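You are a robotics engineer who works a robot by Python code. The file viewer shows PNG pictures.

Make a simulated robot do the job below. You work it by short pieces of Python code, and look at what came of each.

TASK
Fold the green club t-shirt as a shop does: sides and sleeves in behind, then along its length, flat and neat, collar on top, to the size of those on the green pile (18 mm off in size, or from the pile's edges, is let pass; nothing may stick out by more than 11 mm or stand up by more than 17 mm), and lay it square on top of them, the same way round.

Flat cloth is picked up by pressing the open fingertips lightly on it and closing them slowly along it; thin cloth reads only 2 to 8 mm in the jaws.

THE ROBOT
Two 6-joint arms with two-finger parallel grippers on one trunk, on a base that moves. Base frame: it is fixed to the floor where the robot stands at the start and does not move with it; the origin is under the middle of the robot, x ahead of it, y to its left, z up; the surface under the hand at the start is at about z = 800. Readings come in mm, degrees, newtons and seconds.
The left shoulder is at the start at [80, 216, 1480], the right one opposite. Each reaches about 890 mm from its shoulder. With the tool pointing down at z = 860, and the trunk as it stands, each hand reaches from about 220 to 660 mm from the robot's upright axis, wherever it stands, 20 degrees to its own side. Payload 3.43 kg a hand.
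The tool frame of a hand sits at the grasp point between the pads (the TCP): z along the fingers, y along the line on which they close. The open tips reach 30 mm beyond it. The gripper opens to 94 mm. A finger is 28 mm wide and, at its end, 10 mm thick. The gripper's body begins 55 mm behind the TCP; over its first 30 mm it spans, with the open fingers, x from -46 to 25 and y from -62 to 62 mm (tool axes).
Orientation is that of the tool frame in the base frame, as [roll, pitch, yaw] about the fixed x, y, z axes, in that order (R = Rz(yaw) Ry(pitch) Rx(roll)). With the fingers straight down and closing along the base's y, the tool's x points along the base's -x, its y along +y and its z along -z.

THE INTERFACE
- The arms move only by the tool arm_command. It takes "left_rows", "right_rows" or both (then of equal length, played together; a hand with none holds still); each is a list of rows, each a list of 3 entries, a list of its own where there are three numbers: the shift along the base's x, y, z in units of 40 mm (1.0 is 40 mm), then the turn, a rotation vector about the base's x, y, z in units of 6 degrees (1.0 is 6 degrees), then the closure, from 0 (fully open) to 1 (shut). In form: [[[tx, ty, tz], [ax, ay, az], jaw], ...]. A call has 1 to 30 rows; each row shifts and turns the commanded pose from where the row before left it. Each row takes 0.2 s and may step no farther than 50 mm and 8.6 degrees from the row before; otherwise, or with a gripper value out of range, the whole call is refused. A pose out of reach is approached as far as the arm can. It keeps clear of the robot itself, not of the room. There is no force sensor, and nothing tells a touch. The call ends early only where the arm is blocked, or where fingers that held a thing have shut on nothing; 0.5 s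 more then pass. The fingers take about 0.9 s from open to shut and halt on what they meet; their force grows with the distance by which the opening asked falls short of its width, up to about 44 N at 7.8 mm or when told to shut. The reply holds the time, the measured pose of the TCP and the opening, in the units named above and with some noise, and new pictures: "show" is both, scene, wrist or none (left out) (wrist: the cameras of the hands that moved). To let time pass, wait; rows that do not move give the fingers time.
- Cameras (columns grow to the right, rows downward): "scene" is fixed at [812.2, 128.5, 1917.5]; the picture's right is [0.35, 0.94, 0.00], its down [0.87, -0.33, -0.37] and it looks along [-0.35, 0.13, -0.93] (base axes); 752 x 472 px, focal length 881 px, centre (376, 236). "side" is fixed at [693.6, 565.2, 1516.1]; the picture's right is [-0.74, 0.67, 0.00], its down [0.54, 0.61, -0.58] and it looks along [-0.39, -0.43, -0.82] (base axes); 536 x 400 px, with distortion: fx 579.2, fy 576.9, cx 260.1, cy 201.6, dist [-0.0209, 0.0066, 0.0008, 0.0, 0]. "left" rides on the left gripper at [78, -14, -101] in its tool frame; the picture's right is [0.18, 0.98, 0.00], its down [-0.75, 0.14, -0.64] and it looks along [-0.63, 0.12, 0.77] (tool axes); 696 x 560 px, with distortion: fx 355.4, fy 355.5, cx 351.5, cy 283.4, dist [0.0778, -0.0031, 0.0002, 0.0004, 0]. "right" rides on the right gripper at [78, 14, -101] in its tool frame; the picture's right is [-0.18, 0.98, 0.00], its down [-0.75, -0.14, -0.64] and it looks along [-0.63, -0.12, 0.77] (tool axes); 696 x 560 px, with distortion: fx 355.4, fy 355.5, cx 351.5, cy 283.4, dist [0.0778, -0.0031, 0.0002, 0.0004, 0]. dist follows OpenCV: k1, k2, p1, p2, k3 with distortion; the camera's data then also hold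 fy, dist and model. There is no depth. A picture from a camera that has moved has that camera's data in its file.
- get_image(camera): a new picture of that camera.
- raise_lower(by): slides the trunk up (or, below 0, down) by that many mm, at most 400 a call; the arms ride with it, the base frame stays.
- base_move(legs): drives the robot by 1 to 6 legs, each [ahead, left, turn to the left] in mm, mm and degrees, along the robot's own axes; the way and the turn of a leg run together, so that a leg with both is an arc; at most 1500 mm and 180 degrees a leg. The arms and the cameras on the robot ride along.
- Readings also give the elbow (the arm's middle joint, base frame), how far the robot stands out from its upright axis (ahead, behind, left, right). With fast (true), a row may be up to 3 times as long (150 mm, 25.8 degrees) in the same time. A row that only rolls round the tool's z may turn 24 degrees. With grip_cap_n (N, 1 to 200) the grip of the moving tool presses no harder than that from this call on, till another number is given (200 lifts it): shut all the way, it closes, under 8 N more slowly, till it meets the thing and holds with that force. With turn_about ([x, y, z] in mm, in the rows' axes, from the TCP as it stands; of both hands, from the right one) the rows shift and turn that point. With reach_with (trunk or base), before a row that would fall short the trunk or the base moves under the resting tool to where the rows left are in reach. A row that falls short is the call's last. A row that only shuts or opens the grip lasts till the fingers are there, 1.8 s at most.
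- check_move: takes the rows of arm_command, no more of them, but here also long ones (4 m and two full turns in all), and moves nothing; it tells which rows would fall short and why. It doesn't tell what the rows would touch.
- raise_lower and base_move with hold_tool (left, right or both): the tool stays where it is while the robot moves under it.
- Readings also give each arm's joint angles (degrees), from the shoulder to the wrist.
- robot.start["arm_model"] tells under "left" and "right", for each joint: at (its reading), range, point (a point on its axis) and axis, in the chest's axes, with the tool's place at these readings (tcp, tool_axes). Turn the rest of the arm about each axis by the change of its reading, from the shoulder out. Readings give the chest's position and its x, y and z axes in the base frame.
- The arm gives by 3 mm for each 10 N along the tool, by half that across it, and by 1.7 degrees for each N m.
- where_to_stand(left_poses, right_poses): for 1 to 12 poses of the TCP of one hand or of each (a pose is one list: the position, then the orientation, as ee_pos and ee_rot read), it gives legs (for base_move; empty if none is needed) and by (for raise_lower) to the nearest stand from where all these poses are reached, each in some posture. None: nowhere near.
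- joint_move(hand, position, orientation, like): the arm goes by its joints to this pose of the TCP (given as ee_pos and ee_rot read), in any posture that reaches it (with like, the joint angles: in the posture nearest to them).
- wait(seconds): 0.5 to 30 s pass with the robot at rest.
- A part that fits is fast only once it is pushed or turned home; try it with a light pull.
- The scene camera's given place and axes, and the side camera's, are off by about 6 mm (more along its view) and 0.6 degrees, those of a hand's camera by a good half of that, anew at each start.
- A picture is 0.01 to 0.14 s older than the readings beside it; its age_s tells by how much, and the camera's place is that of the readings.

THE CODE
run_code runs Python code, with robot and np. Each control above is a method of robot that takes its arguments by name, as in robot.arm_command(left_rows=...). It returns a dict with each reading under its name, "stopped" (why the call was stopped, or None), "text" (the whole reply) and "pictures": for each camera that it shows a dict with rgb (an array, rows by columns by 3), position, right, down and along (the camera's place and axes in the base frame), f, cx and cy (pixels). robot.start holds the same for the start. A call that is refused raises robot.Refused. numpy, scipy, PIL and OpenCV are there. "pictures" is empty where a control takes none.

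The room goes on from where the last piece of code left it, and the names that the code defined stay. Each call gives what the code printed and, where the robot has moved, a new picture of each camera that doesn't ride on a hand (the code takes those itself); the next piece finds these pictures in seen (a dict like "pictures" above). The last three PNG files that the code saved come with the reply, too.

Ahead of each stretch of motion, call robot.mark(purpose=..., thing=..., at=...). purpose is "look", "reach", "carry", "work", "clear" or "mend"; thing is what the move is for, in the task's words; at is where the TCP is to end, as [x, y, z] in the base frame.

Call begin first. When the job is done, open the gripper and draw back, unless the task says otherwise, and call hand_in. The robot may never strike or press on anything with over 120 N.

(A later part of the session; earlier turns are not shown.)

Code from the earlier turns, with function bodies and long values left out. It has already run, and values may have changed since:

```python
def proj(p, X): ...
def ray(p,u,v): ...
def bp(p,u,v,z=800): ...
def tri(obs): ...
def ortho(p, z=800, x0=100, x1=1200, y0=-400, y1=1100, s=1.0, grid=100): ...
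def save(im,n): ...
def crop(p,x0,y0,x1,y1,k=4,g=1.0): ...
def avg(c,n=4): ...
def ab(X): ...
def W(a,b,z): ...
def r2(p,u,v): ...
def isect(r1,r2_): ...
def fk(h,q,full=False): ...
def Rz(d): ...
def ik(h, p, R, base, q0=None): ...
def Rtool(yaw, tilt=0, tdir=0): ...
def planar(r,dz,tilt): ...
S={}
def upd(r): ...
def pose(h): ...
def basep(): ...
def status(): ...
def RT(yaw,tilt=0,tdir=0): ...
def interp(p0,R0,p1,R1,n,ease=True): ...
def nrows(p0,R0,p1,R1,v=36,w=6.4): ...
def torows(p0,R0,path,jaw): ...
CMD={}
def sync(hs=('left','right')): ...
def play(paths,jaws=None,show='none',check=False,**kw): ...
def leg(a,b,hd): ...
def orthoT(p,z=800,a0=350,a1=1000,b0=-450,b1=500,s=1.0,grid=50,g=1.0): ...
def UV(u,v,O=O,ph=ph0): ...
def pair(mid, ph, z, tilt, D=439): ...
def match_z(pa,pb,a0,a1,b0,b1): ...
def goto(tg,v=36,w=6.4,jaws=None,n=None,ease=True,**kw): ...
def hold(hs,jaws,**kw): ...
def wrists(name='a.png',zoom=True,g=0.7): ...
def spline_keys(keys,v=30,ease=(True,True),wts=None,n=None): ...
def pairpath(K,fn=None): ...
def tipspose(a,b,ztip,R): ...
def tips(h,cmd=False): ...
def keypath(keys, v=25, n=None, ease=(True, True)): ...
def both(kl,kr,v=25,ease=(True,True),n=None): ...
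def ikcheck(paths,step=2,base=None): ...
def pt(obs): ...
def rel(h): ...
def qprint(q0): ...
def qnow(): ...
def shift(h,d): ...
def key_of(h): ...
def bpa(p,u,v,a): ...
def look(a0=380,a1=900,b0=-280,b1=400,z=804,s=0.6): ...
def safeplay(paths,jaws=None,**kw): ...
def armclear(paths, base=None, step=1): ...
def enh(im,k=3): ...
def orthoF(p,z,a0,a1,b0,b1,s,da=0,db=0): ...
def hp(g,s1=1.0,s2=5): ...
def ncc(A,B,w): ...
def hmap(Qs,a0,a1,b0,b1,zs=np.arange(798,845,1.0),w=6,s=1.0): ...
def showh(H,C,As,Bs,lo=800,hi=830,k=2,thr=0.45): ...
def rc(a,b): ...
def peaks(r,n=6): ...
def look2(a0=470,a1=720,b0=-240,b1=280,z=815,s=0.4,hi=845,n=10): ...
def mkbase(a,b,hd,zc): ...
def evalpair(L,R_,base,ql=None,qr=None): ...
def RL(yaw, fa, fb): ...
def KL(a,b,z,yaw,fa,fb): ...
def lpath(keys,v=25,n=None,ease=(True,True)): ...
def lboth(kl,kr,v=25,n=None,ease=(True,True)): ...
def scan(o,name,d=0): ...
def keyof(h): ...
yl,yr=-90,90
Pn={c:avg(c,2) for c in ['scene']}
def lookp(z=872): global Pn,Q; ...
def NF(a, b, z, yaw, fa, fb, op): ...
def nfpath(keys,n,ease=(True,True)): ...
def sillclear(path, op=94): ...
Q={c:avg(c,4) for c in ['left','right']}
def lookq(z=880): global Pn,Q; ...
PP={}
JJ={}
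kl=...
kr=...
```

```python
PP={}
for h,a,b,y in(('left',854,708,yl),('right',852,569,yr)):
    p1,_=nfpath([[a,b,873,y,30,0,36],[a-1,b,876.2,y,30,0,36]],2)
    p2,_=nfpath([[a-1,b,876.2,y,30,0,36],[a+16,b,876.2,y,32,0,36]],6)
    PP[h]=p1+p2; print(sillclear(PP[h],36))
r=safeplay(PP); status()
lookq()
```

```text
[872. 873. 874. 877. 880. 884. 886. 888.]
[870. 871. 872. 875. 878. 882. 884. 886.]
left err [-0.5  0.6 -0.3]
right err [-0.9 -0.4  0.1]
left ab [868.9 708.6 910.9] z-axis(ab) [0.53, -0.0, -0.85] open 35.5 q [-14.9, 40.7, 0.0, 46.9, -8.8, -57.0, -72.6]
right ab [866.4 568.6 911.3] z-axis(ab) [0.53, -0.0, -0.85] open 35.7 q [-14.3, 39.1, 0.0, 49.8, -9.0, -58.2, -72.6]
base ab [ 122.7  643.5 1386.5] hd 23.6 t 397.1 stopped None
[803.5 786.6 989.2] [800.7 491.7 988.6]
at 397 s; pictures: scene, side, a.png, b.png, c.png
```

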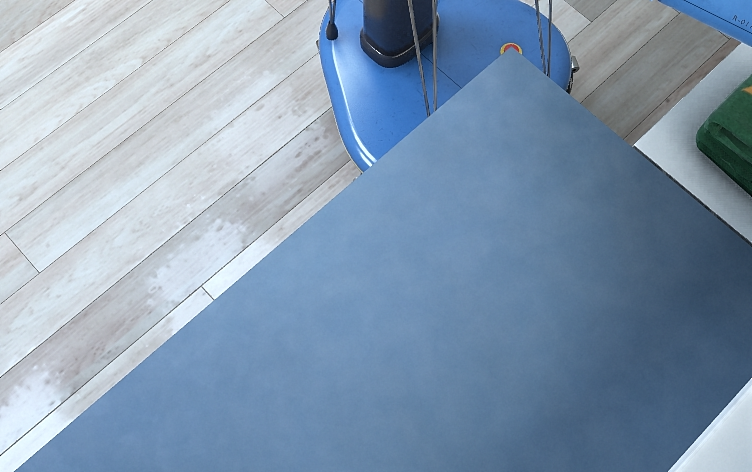

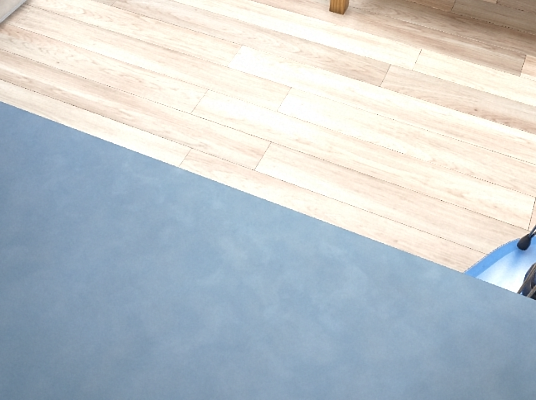

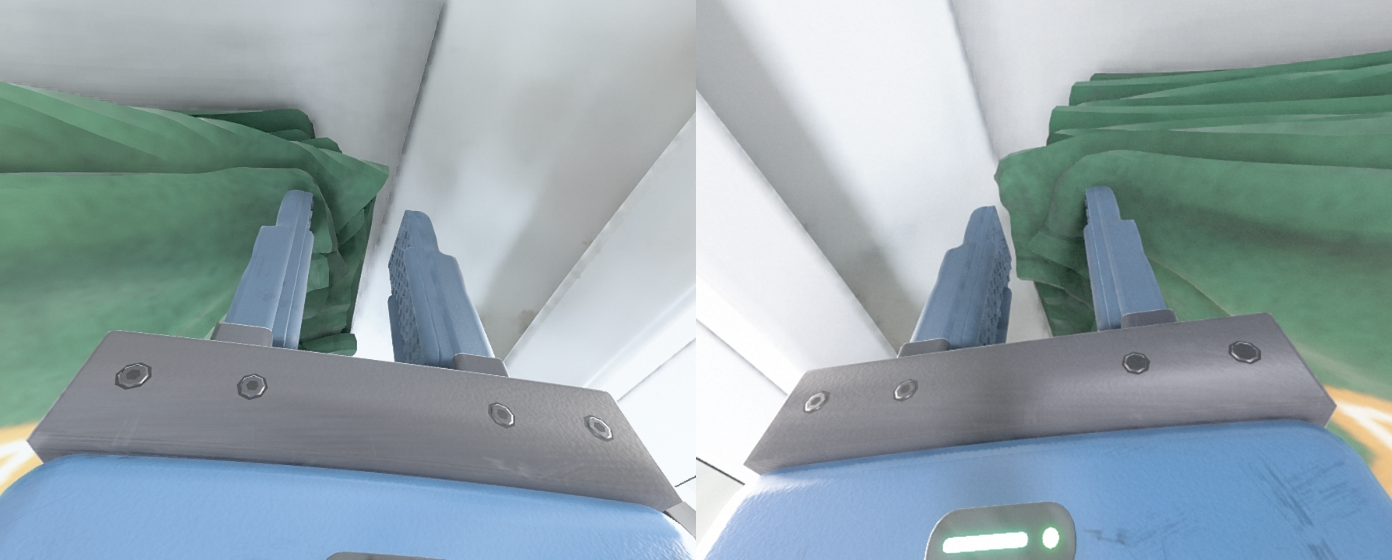

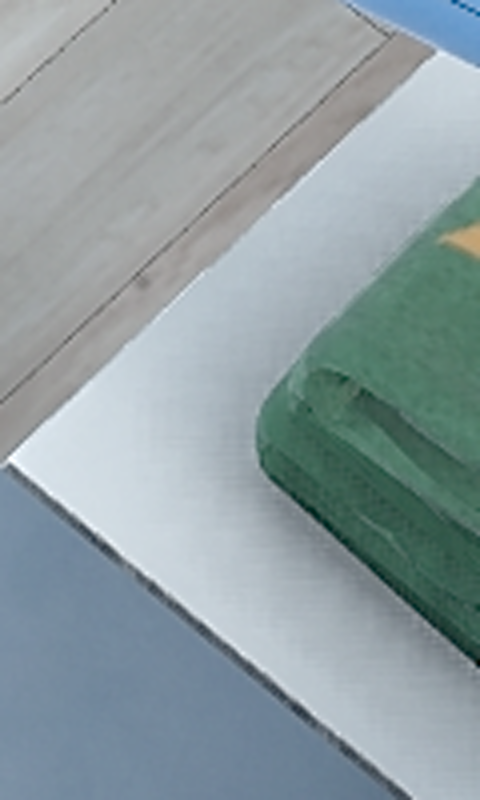

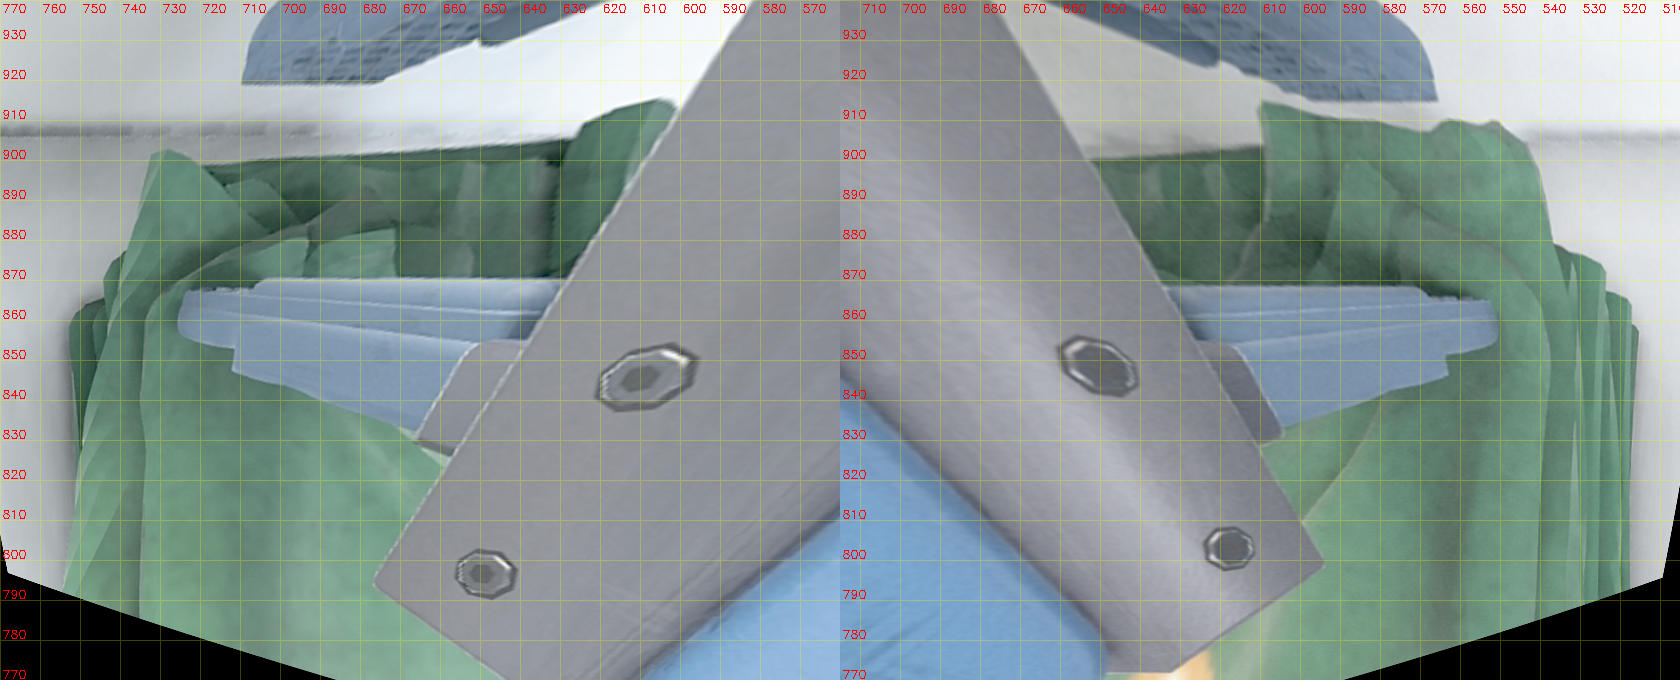

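```python
robot.mark(purpose="reach",thing="fold edge of the green club t-shirt",at=[float(x) for x in W(680,637,900)])
PP={};JJ={}
for h,a,b,b2,y in(('left',870,708,704,yl),('right',868,569,570,yr)):
    PP[h],_=nfpath([[a,b,876.2,y,32,0,36],[a-6,b,897,y,32,0,38],[790,b,930,y,33,0,45],[705,b2,930,y,35,0,50],[674,b2,912,y,35,0,50]],12)
    JJ[h]=[1-50/94]*12; print(sillclear(PP[h],50))
ikcheck(PP,1); print(armclear(PP,step=3))
r=safeplay(PP,JJ); status()
lookp(880)
print(ab(Q['left']['position']),ab(Q['right']['position']))
```

```text
[897. 898. 893. 874. 851. 830. 808. 785. 763. 743. 730. 723.]
[895. 897. 892. 873. 850. 829. 807. 785. 763. 743. 730. 723.]
left maxerr 0.0 qmin [-24.1   7.5   0.   49.1 -13.4 -81.3 -73.2] qmax [-15.8  40.3   0.  104.8  -9.  -58.6 -68.1]
right maxerr 0.0 qmin [-21.1   6.    0.   53.4 -12.5 -81.5 -74.4] qmax [-13.6  37.9   0.  106.8  -8.4 -60.4 -69.7]
[139 139 137 134]
left err [-0.5  0.7 -0.9]
right err [-0.1 -0.4 -0.7]
left ab [676.8 704.7 950. ] z-axis(ab) [0.57, -0.0, -0.82] open 49.6 q [-23.0, 7.2, 0.0, 105.3, -12.8, -80.1, -69.0]
right ab [677.1 569.6 950.2] z-axis(ab) [0.57, -0.0, -0.82] open 49.8 q [-21.9, 6.7, 0.0, 105.9, -12.6, -80.4, -69.3]
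base ab [ 122.7  643.5 1386.5] hd 23.6 t 399.9 stopped None
[ 607.5  782.5 1025. ] [ 608.2  492.8 1024.6]
at 400 s; pictures: scene, side, a.png, b.png, c.png
```

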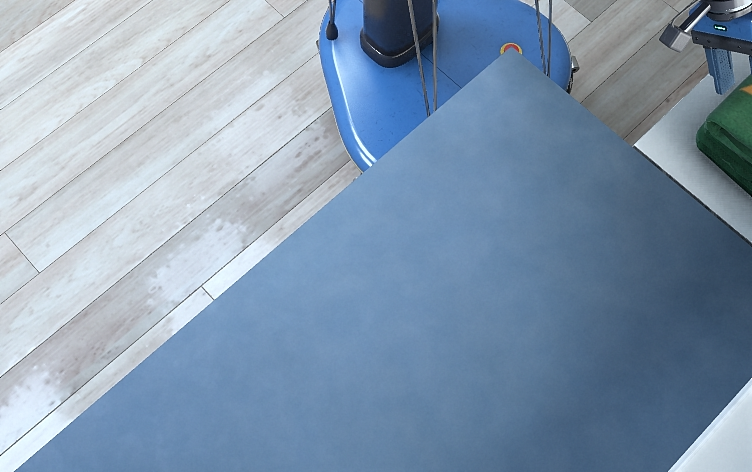

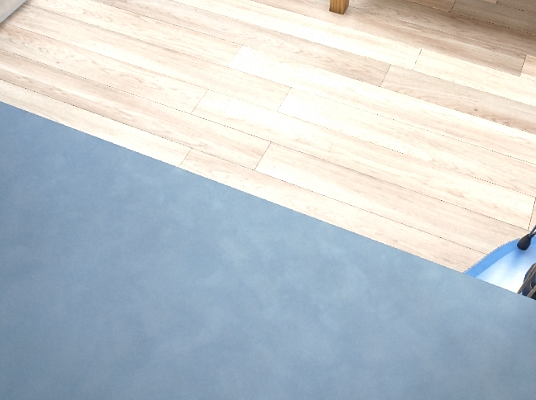

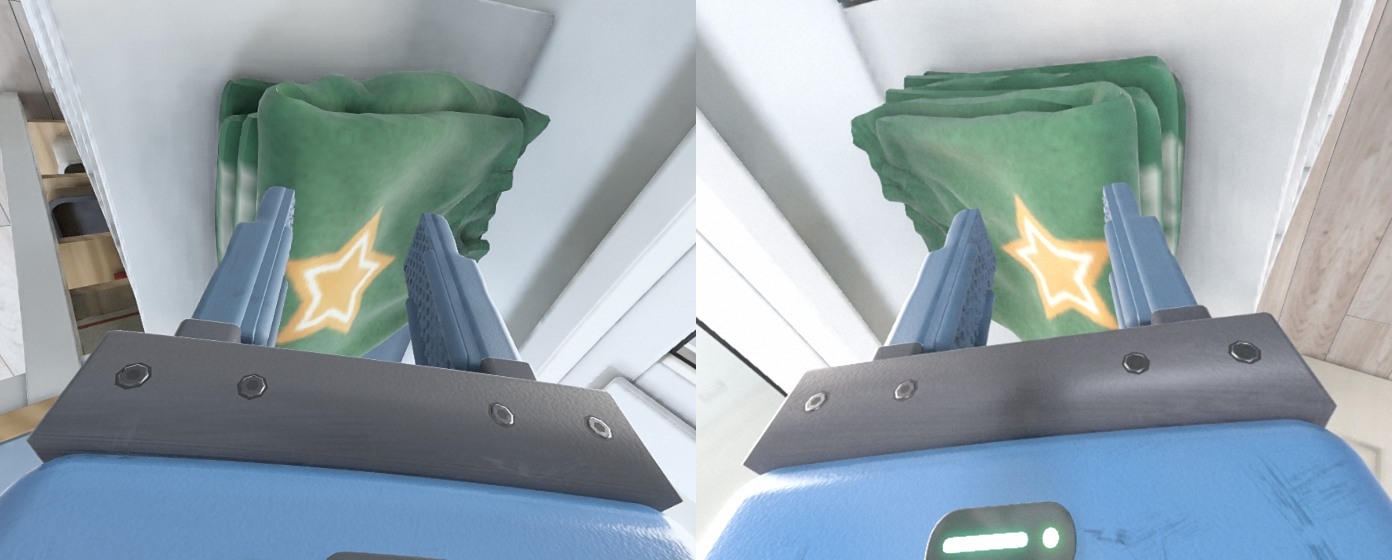

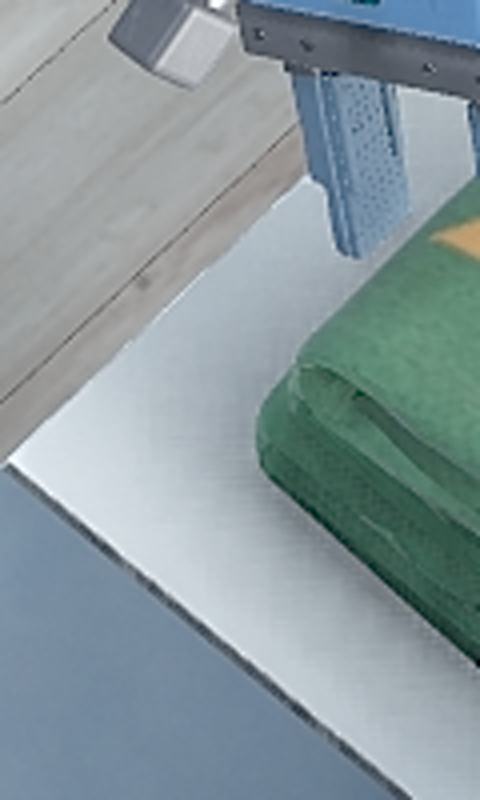

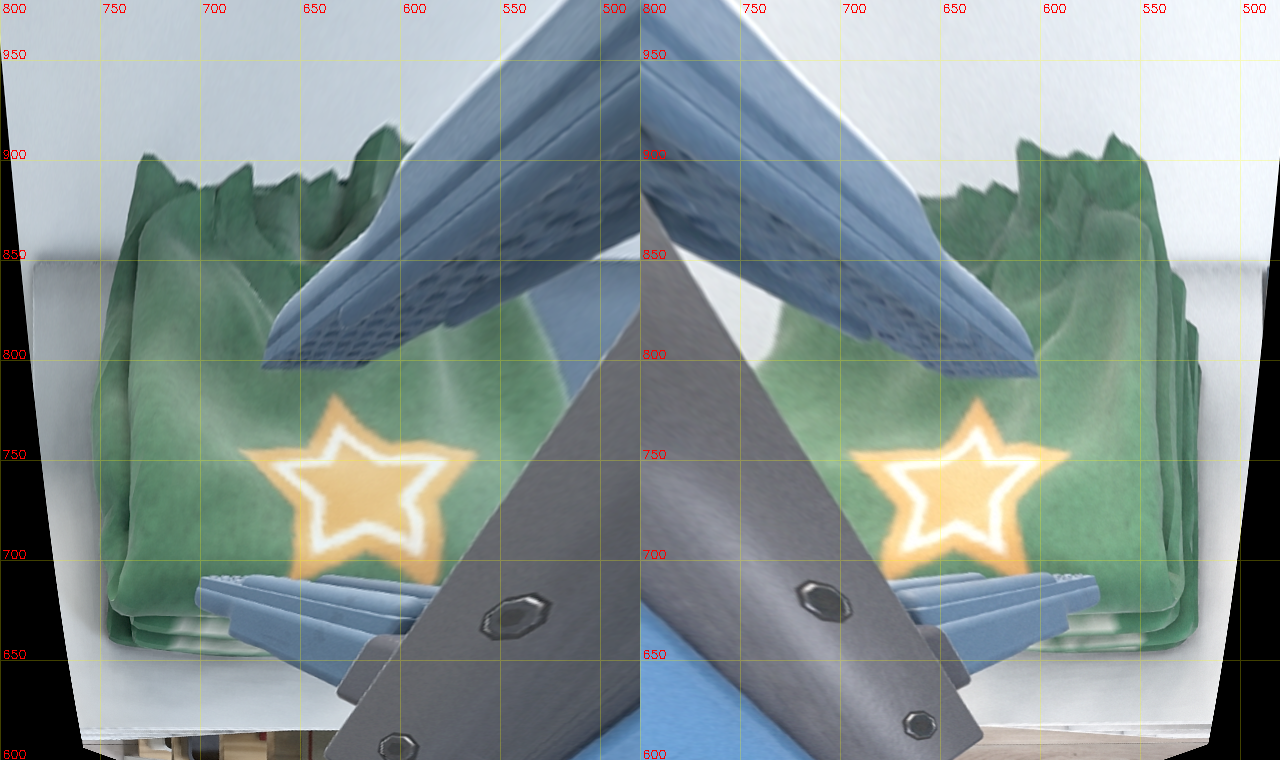

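```python
PP={};JJ={}
for h,b,y in(('left',704,yl),('right',570,yr)):
    p1,j1=nfpath([[674,b,912,y,35,0,50],[671,b,882,y,32,0,48],[675,b,860.5,y,30,0,46]],5)
    p2,j2=nfpath([[675,b,860.5,y,30,0,46],[676,b,861.5,y,30,0,12]],7)
    PP[h]=p1+p2; JJ[h]=j1+j2[1:]+[1.0]
    PP[h]+= [NF(676,b,862.5,y,30,0,7)]*2; JJ[h]+=[1.0,1.0]
r=safeplay(PP,JJ,grip_cap_n=10); status()
lookp(875)
```

```text
left err [0.3 0.2 1.7]
right err [0.4 0.9 2.4]
left ab [664.3 704.2 891.9] z-axis(ab) [0.51, -0.0, -0.86] open 14.6 q [-22.9, 5.9, 0.0, 97.7, -11.5, -75.5, -67.3]
right ab [664.5 570.9 892.6] z-axis(ab) [0.5, 0.0, -0.87] open 14.8 q [-22.0, 5.4, 0.0, 98.5, -11.3, -76.0, -67.7]
base ab [ 122.8  643.5 1386.6] hd 23.6 t 403.3 stopped None
at 404 s; pictures: scene, side, a.png, b.png, c.png
```

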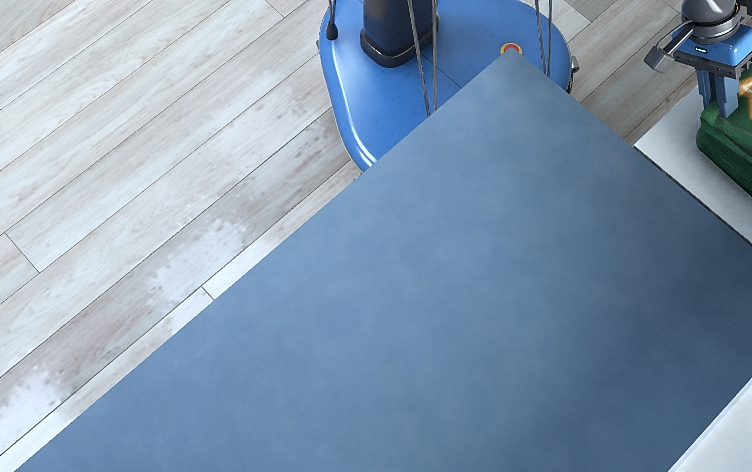

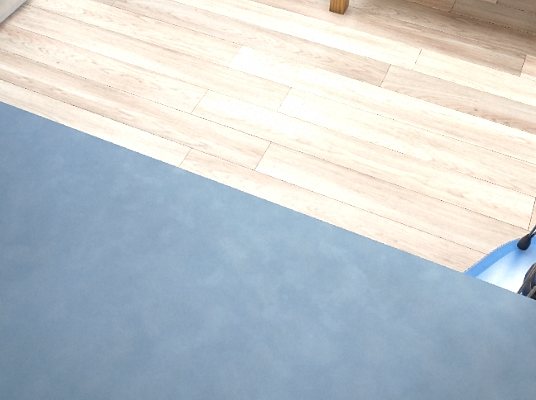

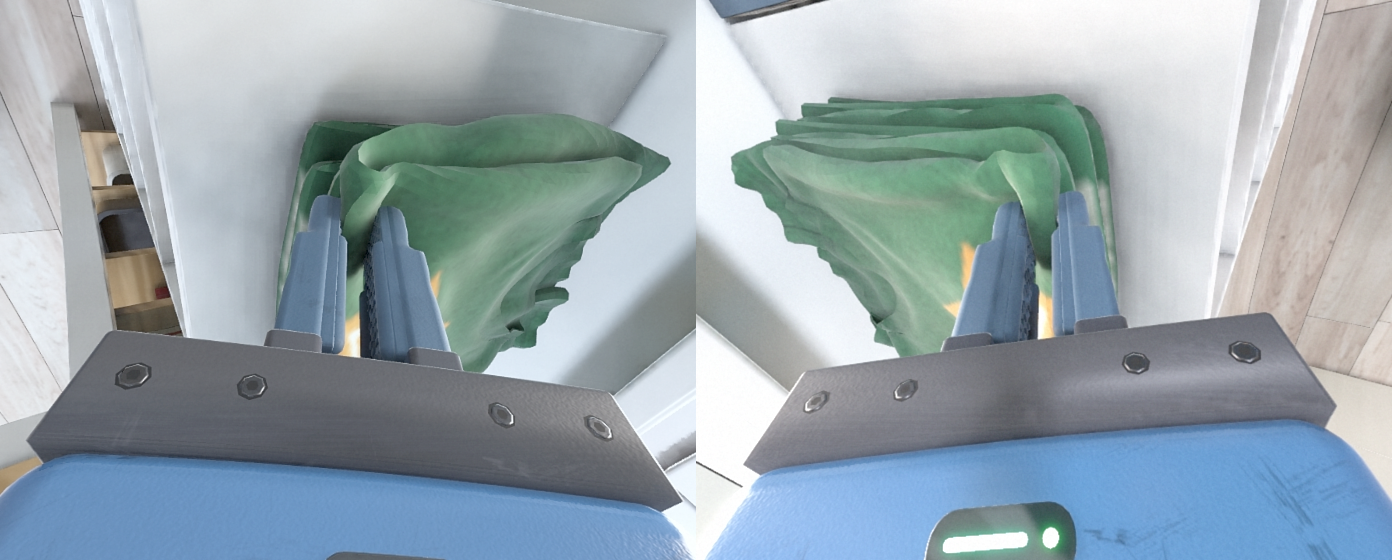

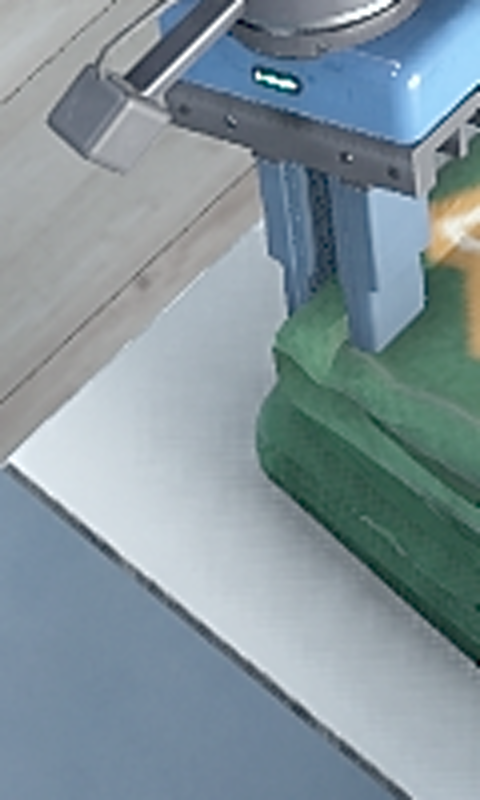

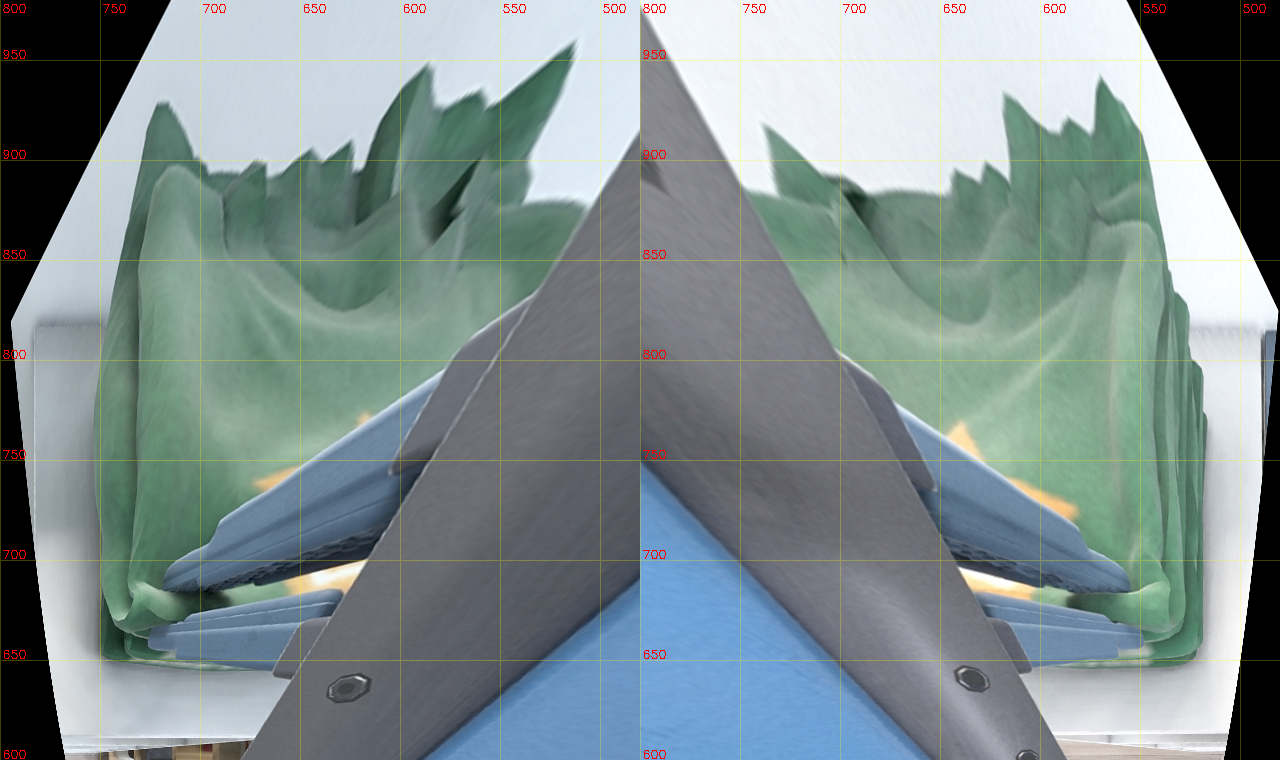

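```python
def opt(c,a,b,z,QQ=None):
    uv,_=proj((QQ or Q)[c],W(a,b,z)[None]); return ((QQ or Q)[c],*uv[0])
def tri2(l,r_,z,QQ=None):
    X,res=tri([opt('left',*l,z,QQ),opt('right',*r_,z,QQ)]); return np.round(ab(X),1),np.round(np.abs(res).max(),1)
print('Lhem',tri2((929,719),(918,738),875),'Rhem',tri2((960,511),(942,570),875),'flap',tri2((948,585),(934,618),875))
Qpre=Q
robot.mark(purpose="work",thing="green club t-shirt: draw it square on the pile",at=[float(x) for x in W(636,636,895)])
PP={}
for h,b,y in(('left',704,yl),('right',570,yr)):
    PP[h],_=nfpath([[676,b,862.5,y,30,0,7],[674,b,869,y,30,0,7],[662,b-1,869,y,32,0,7],[647,b-2,866,y,35,0,7]],9)
r=safeplay(PP); status()
lookp(875)
```

```text
Lhem (array([900.7, 724.4, 881.8]), np.float64(2.7)) Rhem (array([895.4, 559.5, 890.4]), np.float64(3.6)) flap (array([907.3, 607.9, 884.6]), np.float64(2.4))
left err [-0.   1.  -1.1]
right err [ 0.6  0.1 -0.5]
left ab [632.7 703.  891.5] z-axis(ab) [0.58, -0.0, -0.82] open 7.8 q [-26.1, -0.9, 0.0, 104.0, -15.2, -71.3, -63.6]
right ab [633.3 568.1 892.1] z-axis(ab) [0.56, -0.0, -0.83] open 8.7 q [-24.4, -1.3, 0.0, 104.9, -14.5, -72.2, -64.5]
base ab [ 122.7  643.5 1386.5] hd 23.6 t 405.9 stopped None
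at 410 s; pictures: scene, side, a.png, b.png, c.png
```

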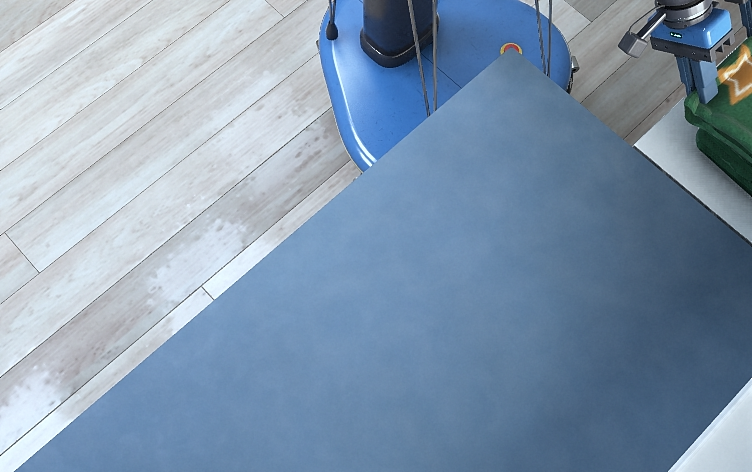

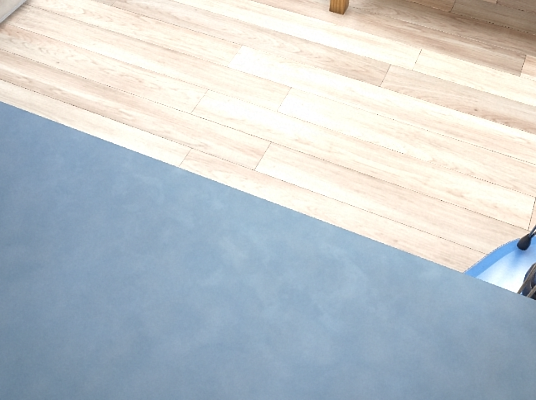

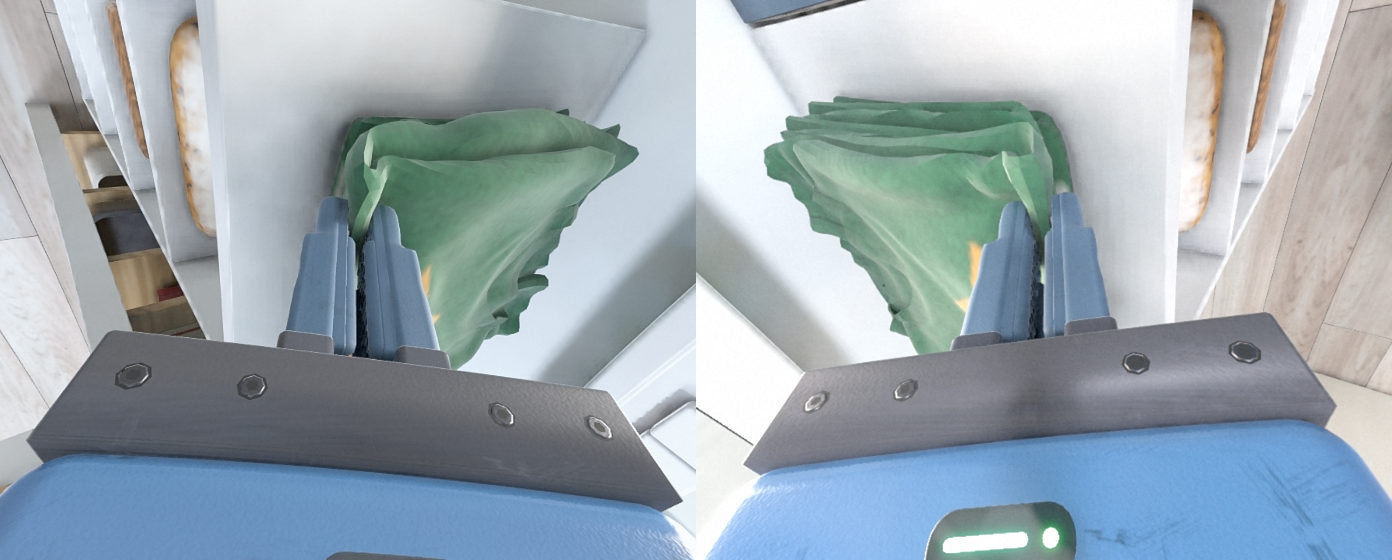

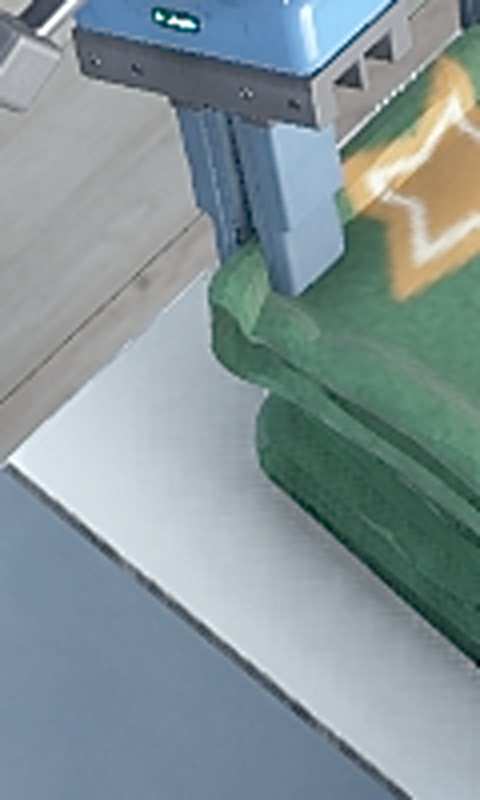

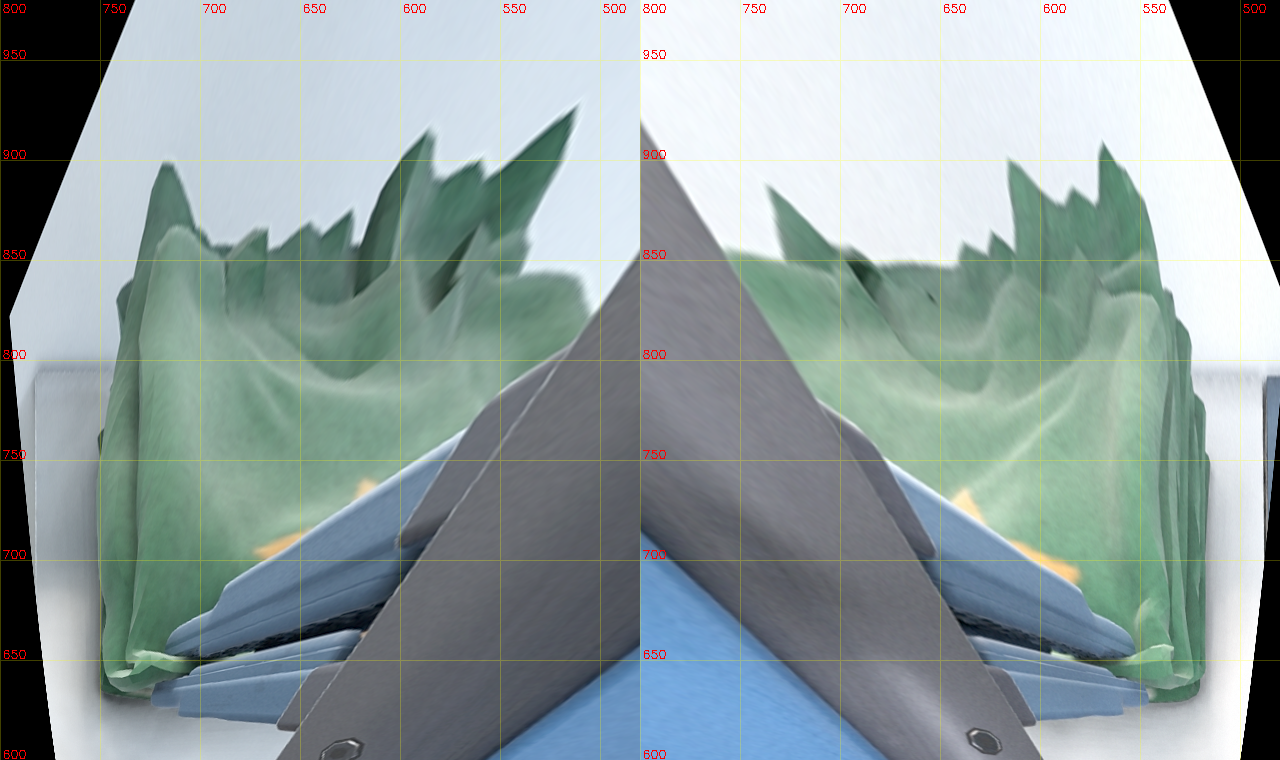

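```python
print('Lhem',tri2((899,717),(887,736),875),'Rhem',tri2((928,511),(909,568),875),'flap',tri2((915,585),(901,616),875))
print('Lsh',tri2((866,714),(855,752),875),'Rsh',tri2((843,512),(833,547),875),'star',tri2((739,618),(735,638),875))
save(np.hstack([crop(Q['left'],440,90,660,370,4,0.6),crop(Q['right'],50,90,270,370,4,0.6)]),'a.png')
```

```text
Lhem (array([869.6, 722.5, 881.5]), np.float64(2.5)) Rhem (array([864.1, 557.9, 889. ]), np.float64(3.4)) flap (array([875.9, 606.6, 883.5]), np.float64(2.2))
Lsh (array([823.4, 723.3, 886.4]), np.float64(2.6)) Rsh (array([811. , 542.4, 884. ]), np.float64(2.7)) star (array([725.9, 629.8, 880.9]), np.float64(1.3))
at 410 s; pictures: a.png
```

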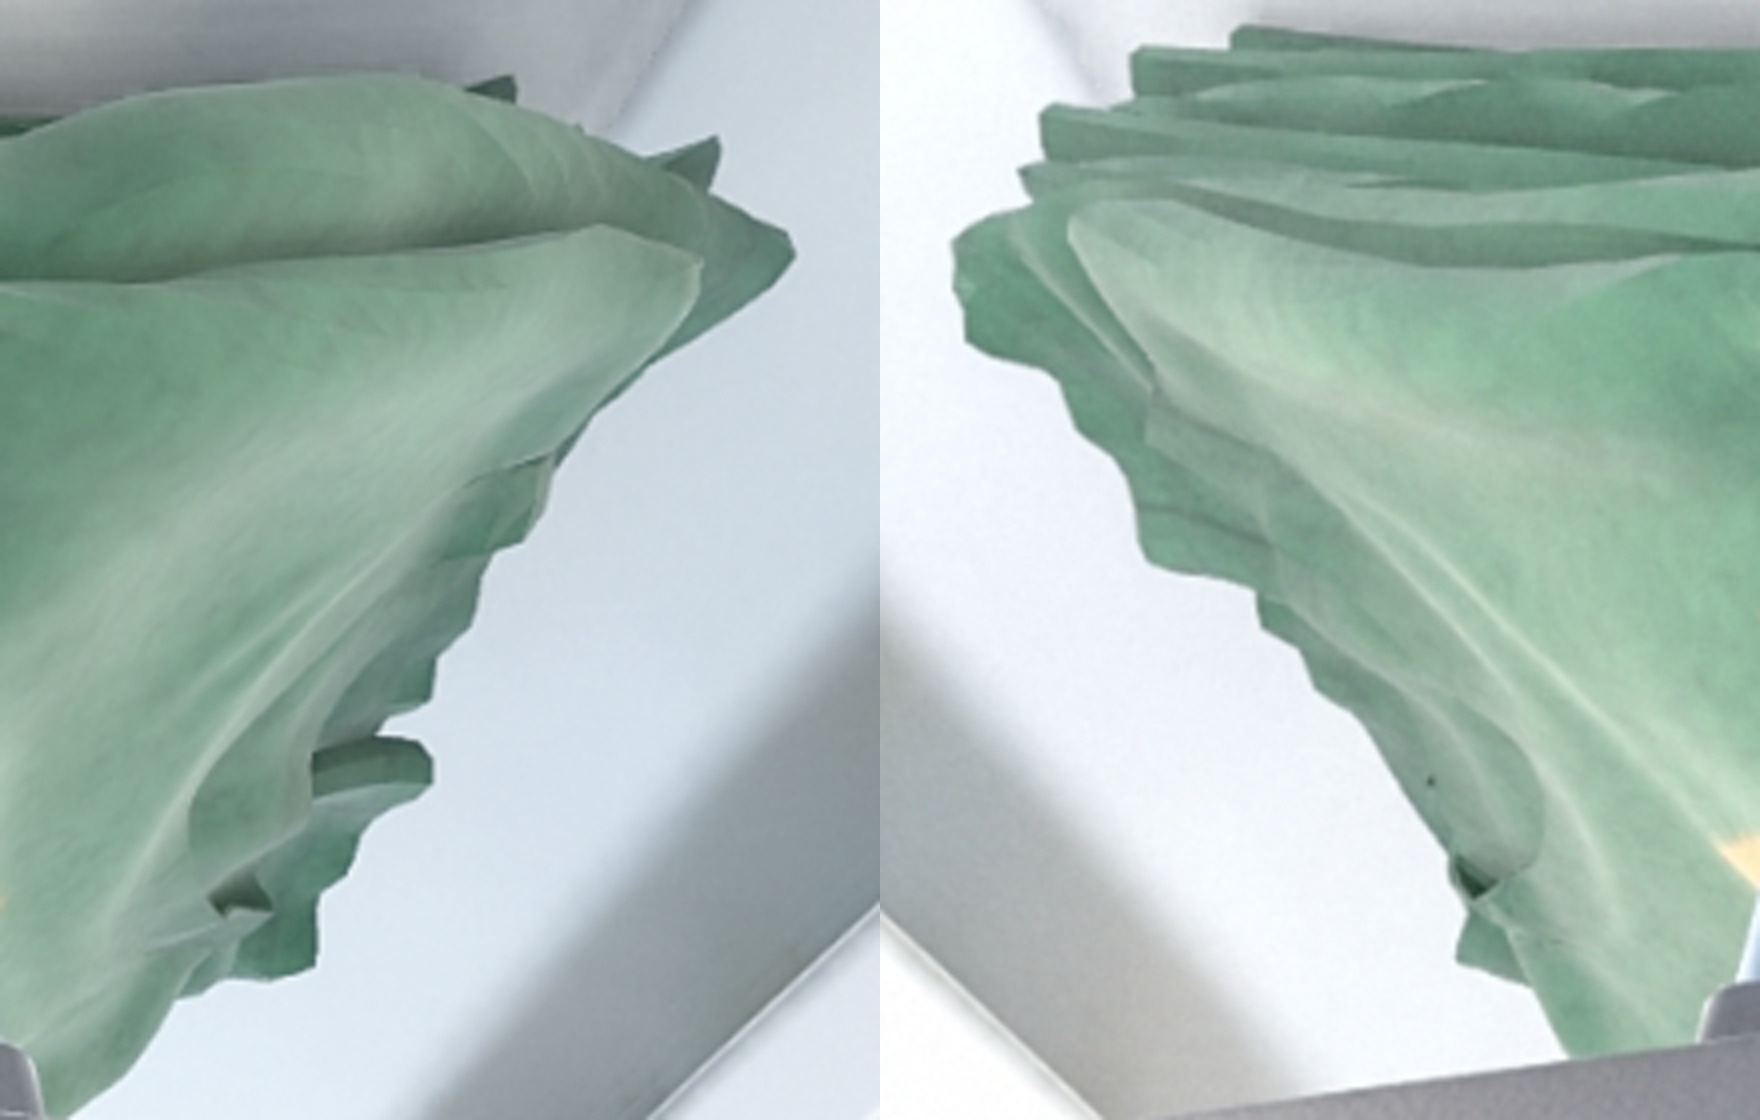

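```python
for zc in (1386,1350,1320):
    base=mkbase(122.7,643.5,23.6,zc)
    for (a,z,fa) in ((812,868,0),(812,868,-5),(825,868,0),(840,895,8),(880,885,20),(890,880,28),(680,870,20)):
        out=[]
        for h,b,y in(('left',712,yl),('right',562,yr)):
            q,e,_=ik(h,*KL(a,b,z,y,fa,0),base,S[h+'_joint angles']); out.append((round(e,1),round(q[3]),round(q[5])))
        print(zc,a,z,fa,out)
print(sillclear([KL(a,712,z,yl,fa,0) for a,z,fa in((812,868,0),(840,895,8),(880,885,20),(890,880,28))],10))
```

```text
1386 812 868 0 [(np.float64(67.2), 12, -61), (np.float64(0.0), 68, -98)]
1386 812 868 -5 [(np.float64(80.1), 12, -64), (np.float64(0.0), 61, -100)]
1386 825 868 0 [(np.float64(76.2), 12, -60), (np.float64(0.0), 63, -97)]
1386 840 895 8 [(np.float64(58.9), 12, -57), (np.float64(0.0), 73, -95)]
1386 880 885 20 [(np.float64(64.1), 12, -44), (np.float64(0.0), 72, -81)]
1386 890 880 28 [(np.float64(58.0), 12, -37), (np.float64(0.0), 75, -72)]
1386 680 870 20 [(np.float64(0.0), 72, -80), (np.float64(0.0), 112, -90)]
1350 812 868 0 [(np.float64(57.2), 12, -66), (np.float64(0.0), 73, -104)]
1350 812 868 -5 [(np.float64(70.3), 12, -68), (np.float64(0.0), 67, -107)]
1350 825 868 0 [(np.float64(66.1), 12, -64), (np.float64(0.0), 69, -103)]
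1350 840 895 8 [(np.float64(49.4), 12, -61), (np.float64(0.0), 78, -101)]
1350 880 885 20 [(np.float64(52.7), 12, -48), (np.float64(0.0), 77, -87)]
1350 890 880 28 [(np.float64(45.3), 12, -41), (np.float64(0.0), 80, -78)]
1350 680 870 20 [(np.float64(0.0), 77, -86), (np.float64(0.0), 117, -96)]
1320 812 868 0 [(np.float64(49.9), 12, -69), (np.float64(0.0), 77, -109)]
1320 812 868 -5 [(np.float64(63.2), 12, -72), (np.float64(0.0), 71, -111)]
1320 825 868 0 [(np.float64(58.9), 12, -68), (np.float64(0.0), 73, -108)]
1320 840 895 8 [(np.float64(42.6), 12, -65), (np.float64(0.0), 81, -106)]
1320 880 885 20 [(np.float64(44.6), 12, -52), (np.float64(0.0), 81, -91)]
1320 890 880 28 [(np.float64(36.1), 12, -44), (np.float64(0.0), 84, -83)]
1320 680 870 20 [(np.float64(0.0), 81, -91), (np.float64(0.0), 121, -102)]
[874. 854. 880. 905.]
at 410 s; pictures: none, as the robot has not moved
```

```python
for zc in (1386,1350,1320):
    base=tuple(basep()[:3])+(zc,)
    for (a,z,fa) in ((812,868,0),(812,868,-5),(825,868,0),(840,895,8),(880,885,20),(890,880,28),(680,870,20)):
        out=[]
        for h,b,y in(('left',712,yl),('right',562,yr)):
            q,e,_=ik(h,*KL(a,b,z,y,fa,0),base,S[h+'_joint angles']); out.append((float(round(e,1)),round(q[3]),round(q[5])))
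        print(zc,a,z,fa,out)
```

```text
1386 812 868 0 [(4.6, 12, -71), (0.0, 19, -75)]
1386 812 868 -5 [(18.0, 12, -74), (12.7, 12, -75)]
1386 825 868 0 [(13.1, 12, -70), (7.7, 12, -71)]
1386 840 895 8 [(0.0, 30, -76), (0.0, 37, -79)]
1386 880 885 20 [(0.0, 27, -61), (0.0, 35, -64)]
1386 890 880 28 [(0.0, 37, -56), (0.0, 42, -58)]
1386 680 870 20 [(0.0, 94, -87), (0.0, 96, -87)]
1350 812 868 0 [(0.0, 30, -84), (0.0, 37, -88)]
1350 812 868 -5 [(8.1, 12, -79), (2.7, 12, -80)]
1350 825 868 0 [(3.0, 12, -75), (0.0, 24, -81)]
1350 840 895 8 [(0.0, 41, -84), (0.0, 46, -87)]
1350 880 885 20 [(0.0, 40, -70), (0.0, 45, -73)]
1350 890 880 28 [(0.0, 47, -64), (0.0, 51, -66)]
1350 680 870 20 [(0.0, 99, -93), (0.0, 101, -94)]
1320 812 868 0 [(0.0, 39, -92), (0.0, 44, -94)]
1320 812 868 -5 [(0.8, 12, -83), (0.0, 28, -91)]
1320 825 868 0 [(0.0, 28, -86), (0.0, 35, -90)]
1320 840 895 8 [(0.0, 47, -90), (0.0, 51, -92)]
1320 880 885 20 [(0.0, 47, -76), (0.0, 51, -78)]
1320 890 880 28 [(0.0, 53, -70), (0.0, 57, -71)]
1320 680 870 20 [(0.0, 103, -98), (0.0, 105, -99)]
at 410 s; pictures: none, as the robot has not moved
```

```python
robot.mark(purpose="reach",thing="shoulders of the green club t-shirt",at=[float(x) for x in W(815,637,900)])
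PP={};JJ={}
for h,b,b2,y in(('left',702,710,yl),('right',568,563,yr)):
    k=keyof(h)
    p0=[CMD[h]]*1
    p1=lpath([k,[k[0]-2,b,k[2]+6,y,35,0],[650,b,905,y,32,0],[690,b,955,y,22,0],[760,b2,984,y,9,0],[808,b2,986,y,2,0]],n=14)
    PP[h]=p0*2+p1; JJ[h]=[1-42/94]*len(PP[h])
ikcheck(PP,1); print(armclear(PP,step=3))
r=safeplay(PP,JJ,grip_cap_n=200); status()
Qh={c:avg(c,3) for c in ['left','right']}
r=robot.raise_lower(by=-66); upd(r); sync(); status()
Q={c:avg(c,3) for c in ['left','right']}
save(np.hstack([crop(Q[c],0,0,696,560,1,0.6) for c in Q]),'a.png')
save(np.hstack([orthoT(Qh[c],880,620,940,480,800,0.4,25,0.55) for c in Q]),'b.png')
save(np.hstack([orthoT(Q['left'],880,750,920,560,770,0.25,10,0.5),orthoT(Q['right'],880,750,920,505,715,0.25,10,0.5)]),'c.png')
print([ab(x[c]['position']) for x in(Qh,Q) for c in x])
```

```text
left maxerr 0.0 qmin [ -27.4   -0.5    0.    53.8  -15.7 -106.7  -76.1] qmax [-14.7  49.9   0.  108.8  -0.5 -71.8 -62.7]
right maxerr 0.0 qmin [ -23.7   -2.5    0.    57.6  -14.4 -107.7  -77.4] qmax [-12.1  47.9   0.  111.   -0.5 -71.4 -65.1]
[134 134 134 139 147 147]
left err [-0.1  1.  -1.7]
right err [ 0.   0.  -0.8]
left ab [ 806.9  711.  1014.3] z-axis(ab) [0.03, -0.0, -1.0] open 41.6 q [-13.9, 49.5, 0.0, 54.4, -0.5, -102.0, -76.7]
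right ab [ 807.   563.  1015.2] z-axis(ab) [0.03, -0.0, -1.0] open 41.6 q [-12.8, 48.8, 0.0, 55.9, -0.4, -103.0, -76.9]
base ab [ 122.7  643.5 1386.5] hd 23.6 t 415.9 stopped None
left ab [807.  710.5 949.1] z-axis(ab) [0.03, -0.0, -1.0] open 41.6 q [-13.9, 49.5, 0.0, 54.7, -0.5, -102.2, -76.7]
right ab [807.5 562.7 950.5] z-axis(ab) [0.03, -0.0, -1.0] open 41.6 q [-12.7, 48.8, 0.0, 56.2, -0.5, -103.2, -76.9]
base ab [ 122.8  643.5 1319.9] hd 23.6 t 417.3 stopped None
[array([ 789. ,  788.5, 1114.9]), array([ 789.5,  486.1, 1115. ]), array([ 789. ,  788. , 1049.8]), array([ 789.8,  485.9, 1050.4])]
at 417 s; pictures: scene, side, a.png, b.png, c.png
```

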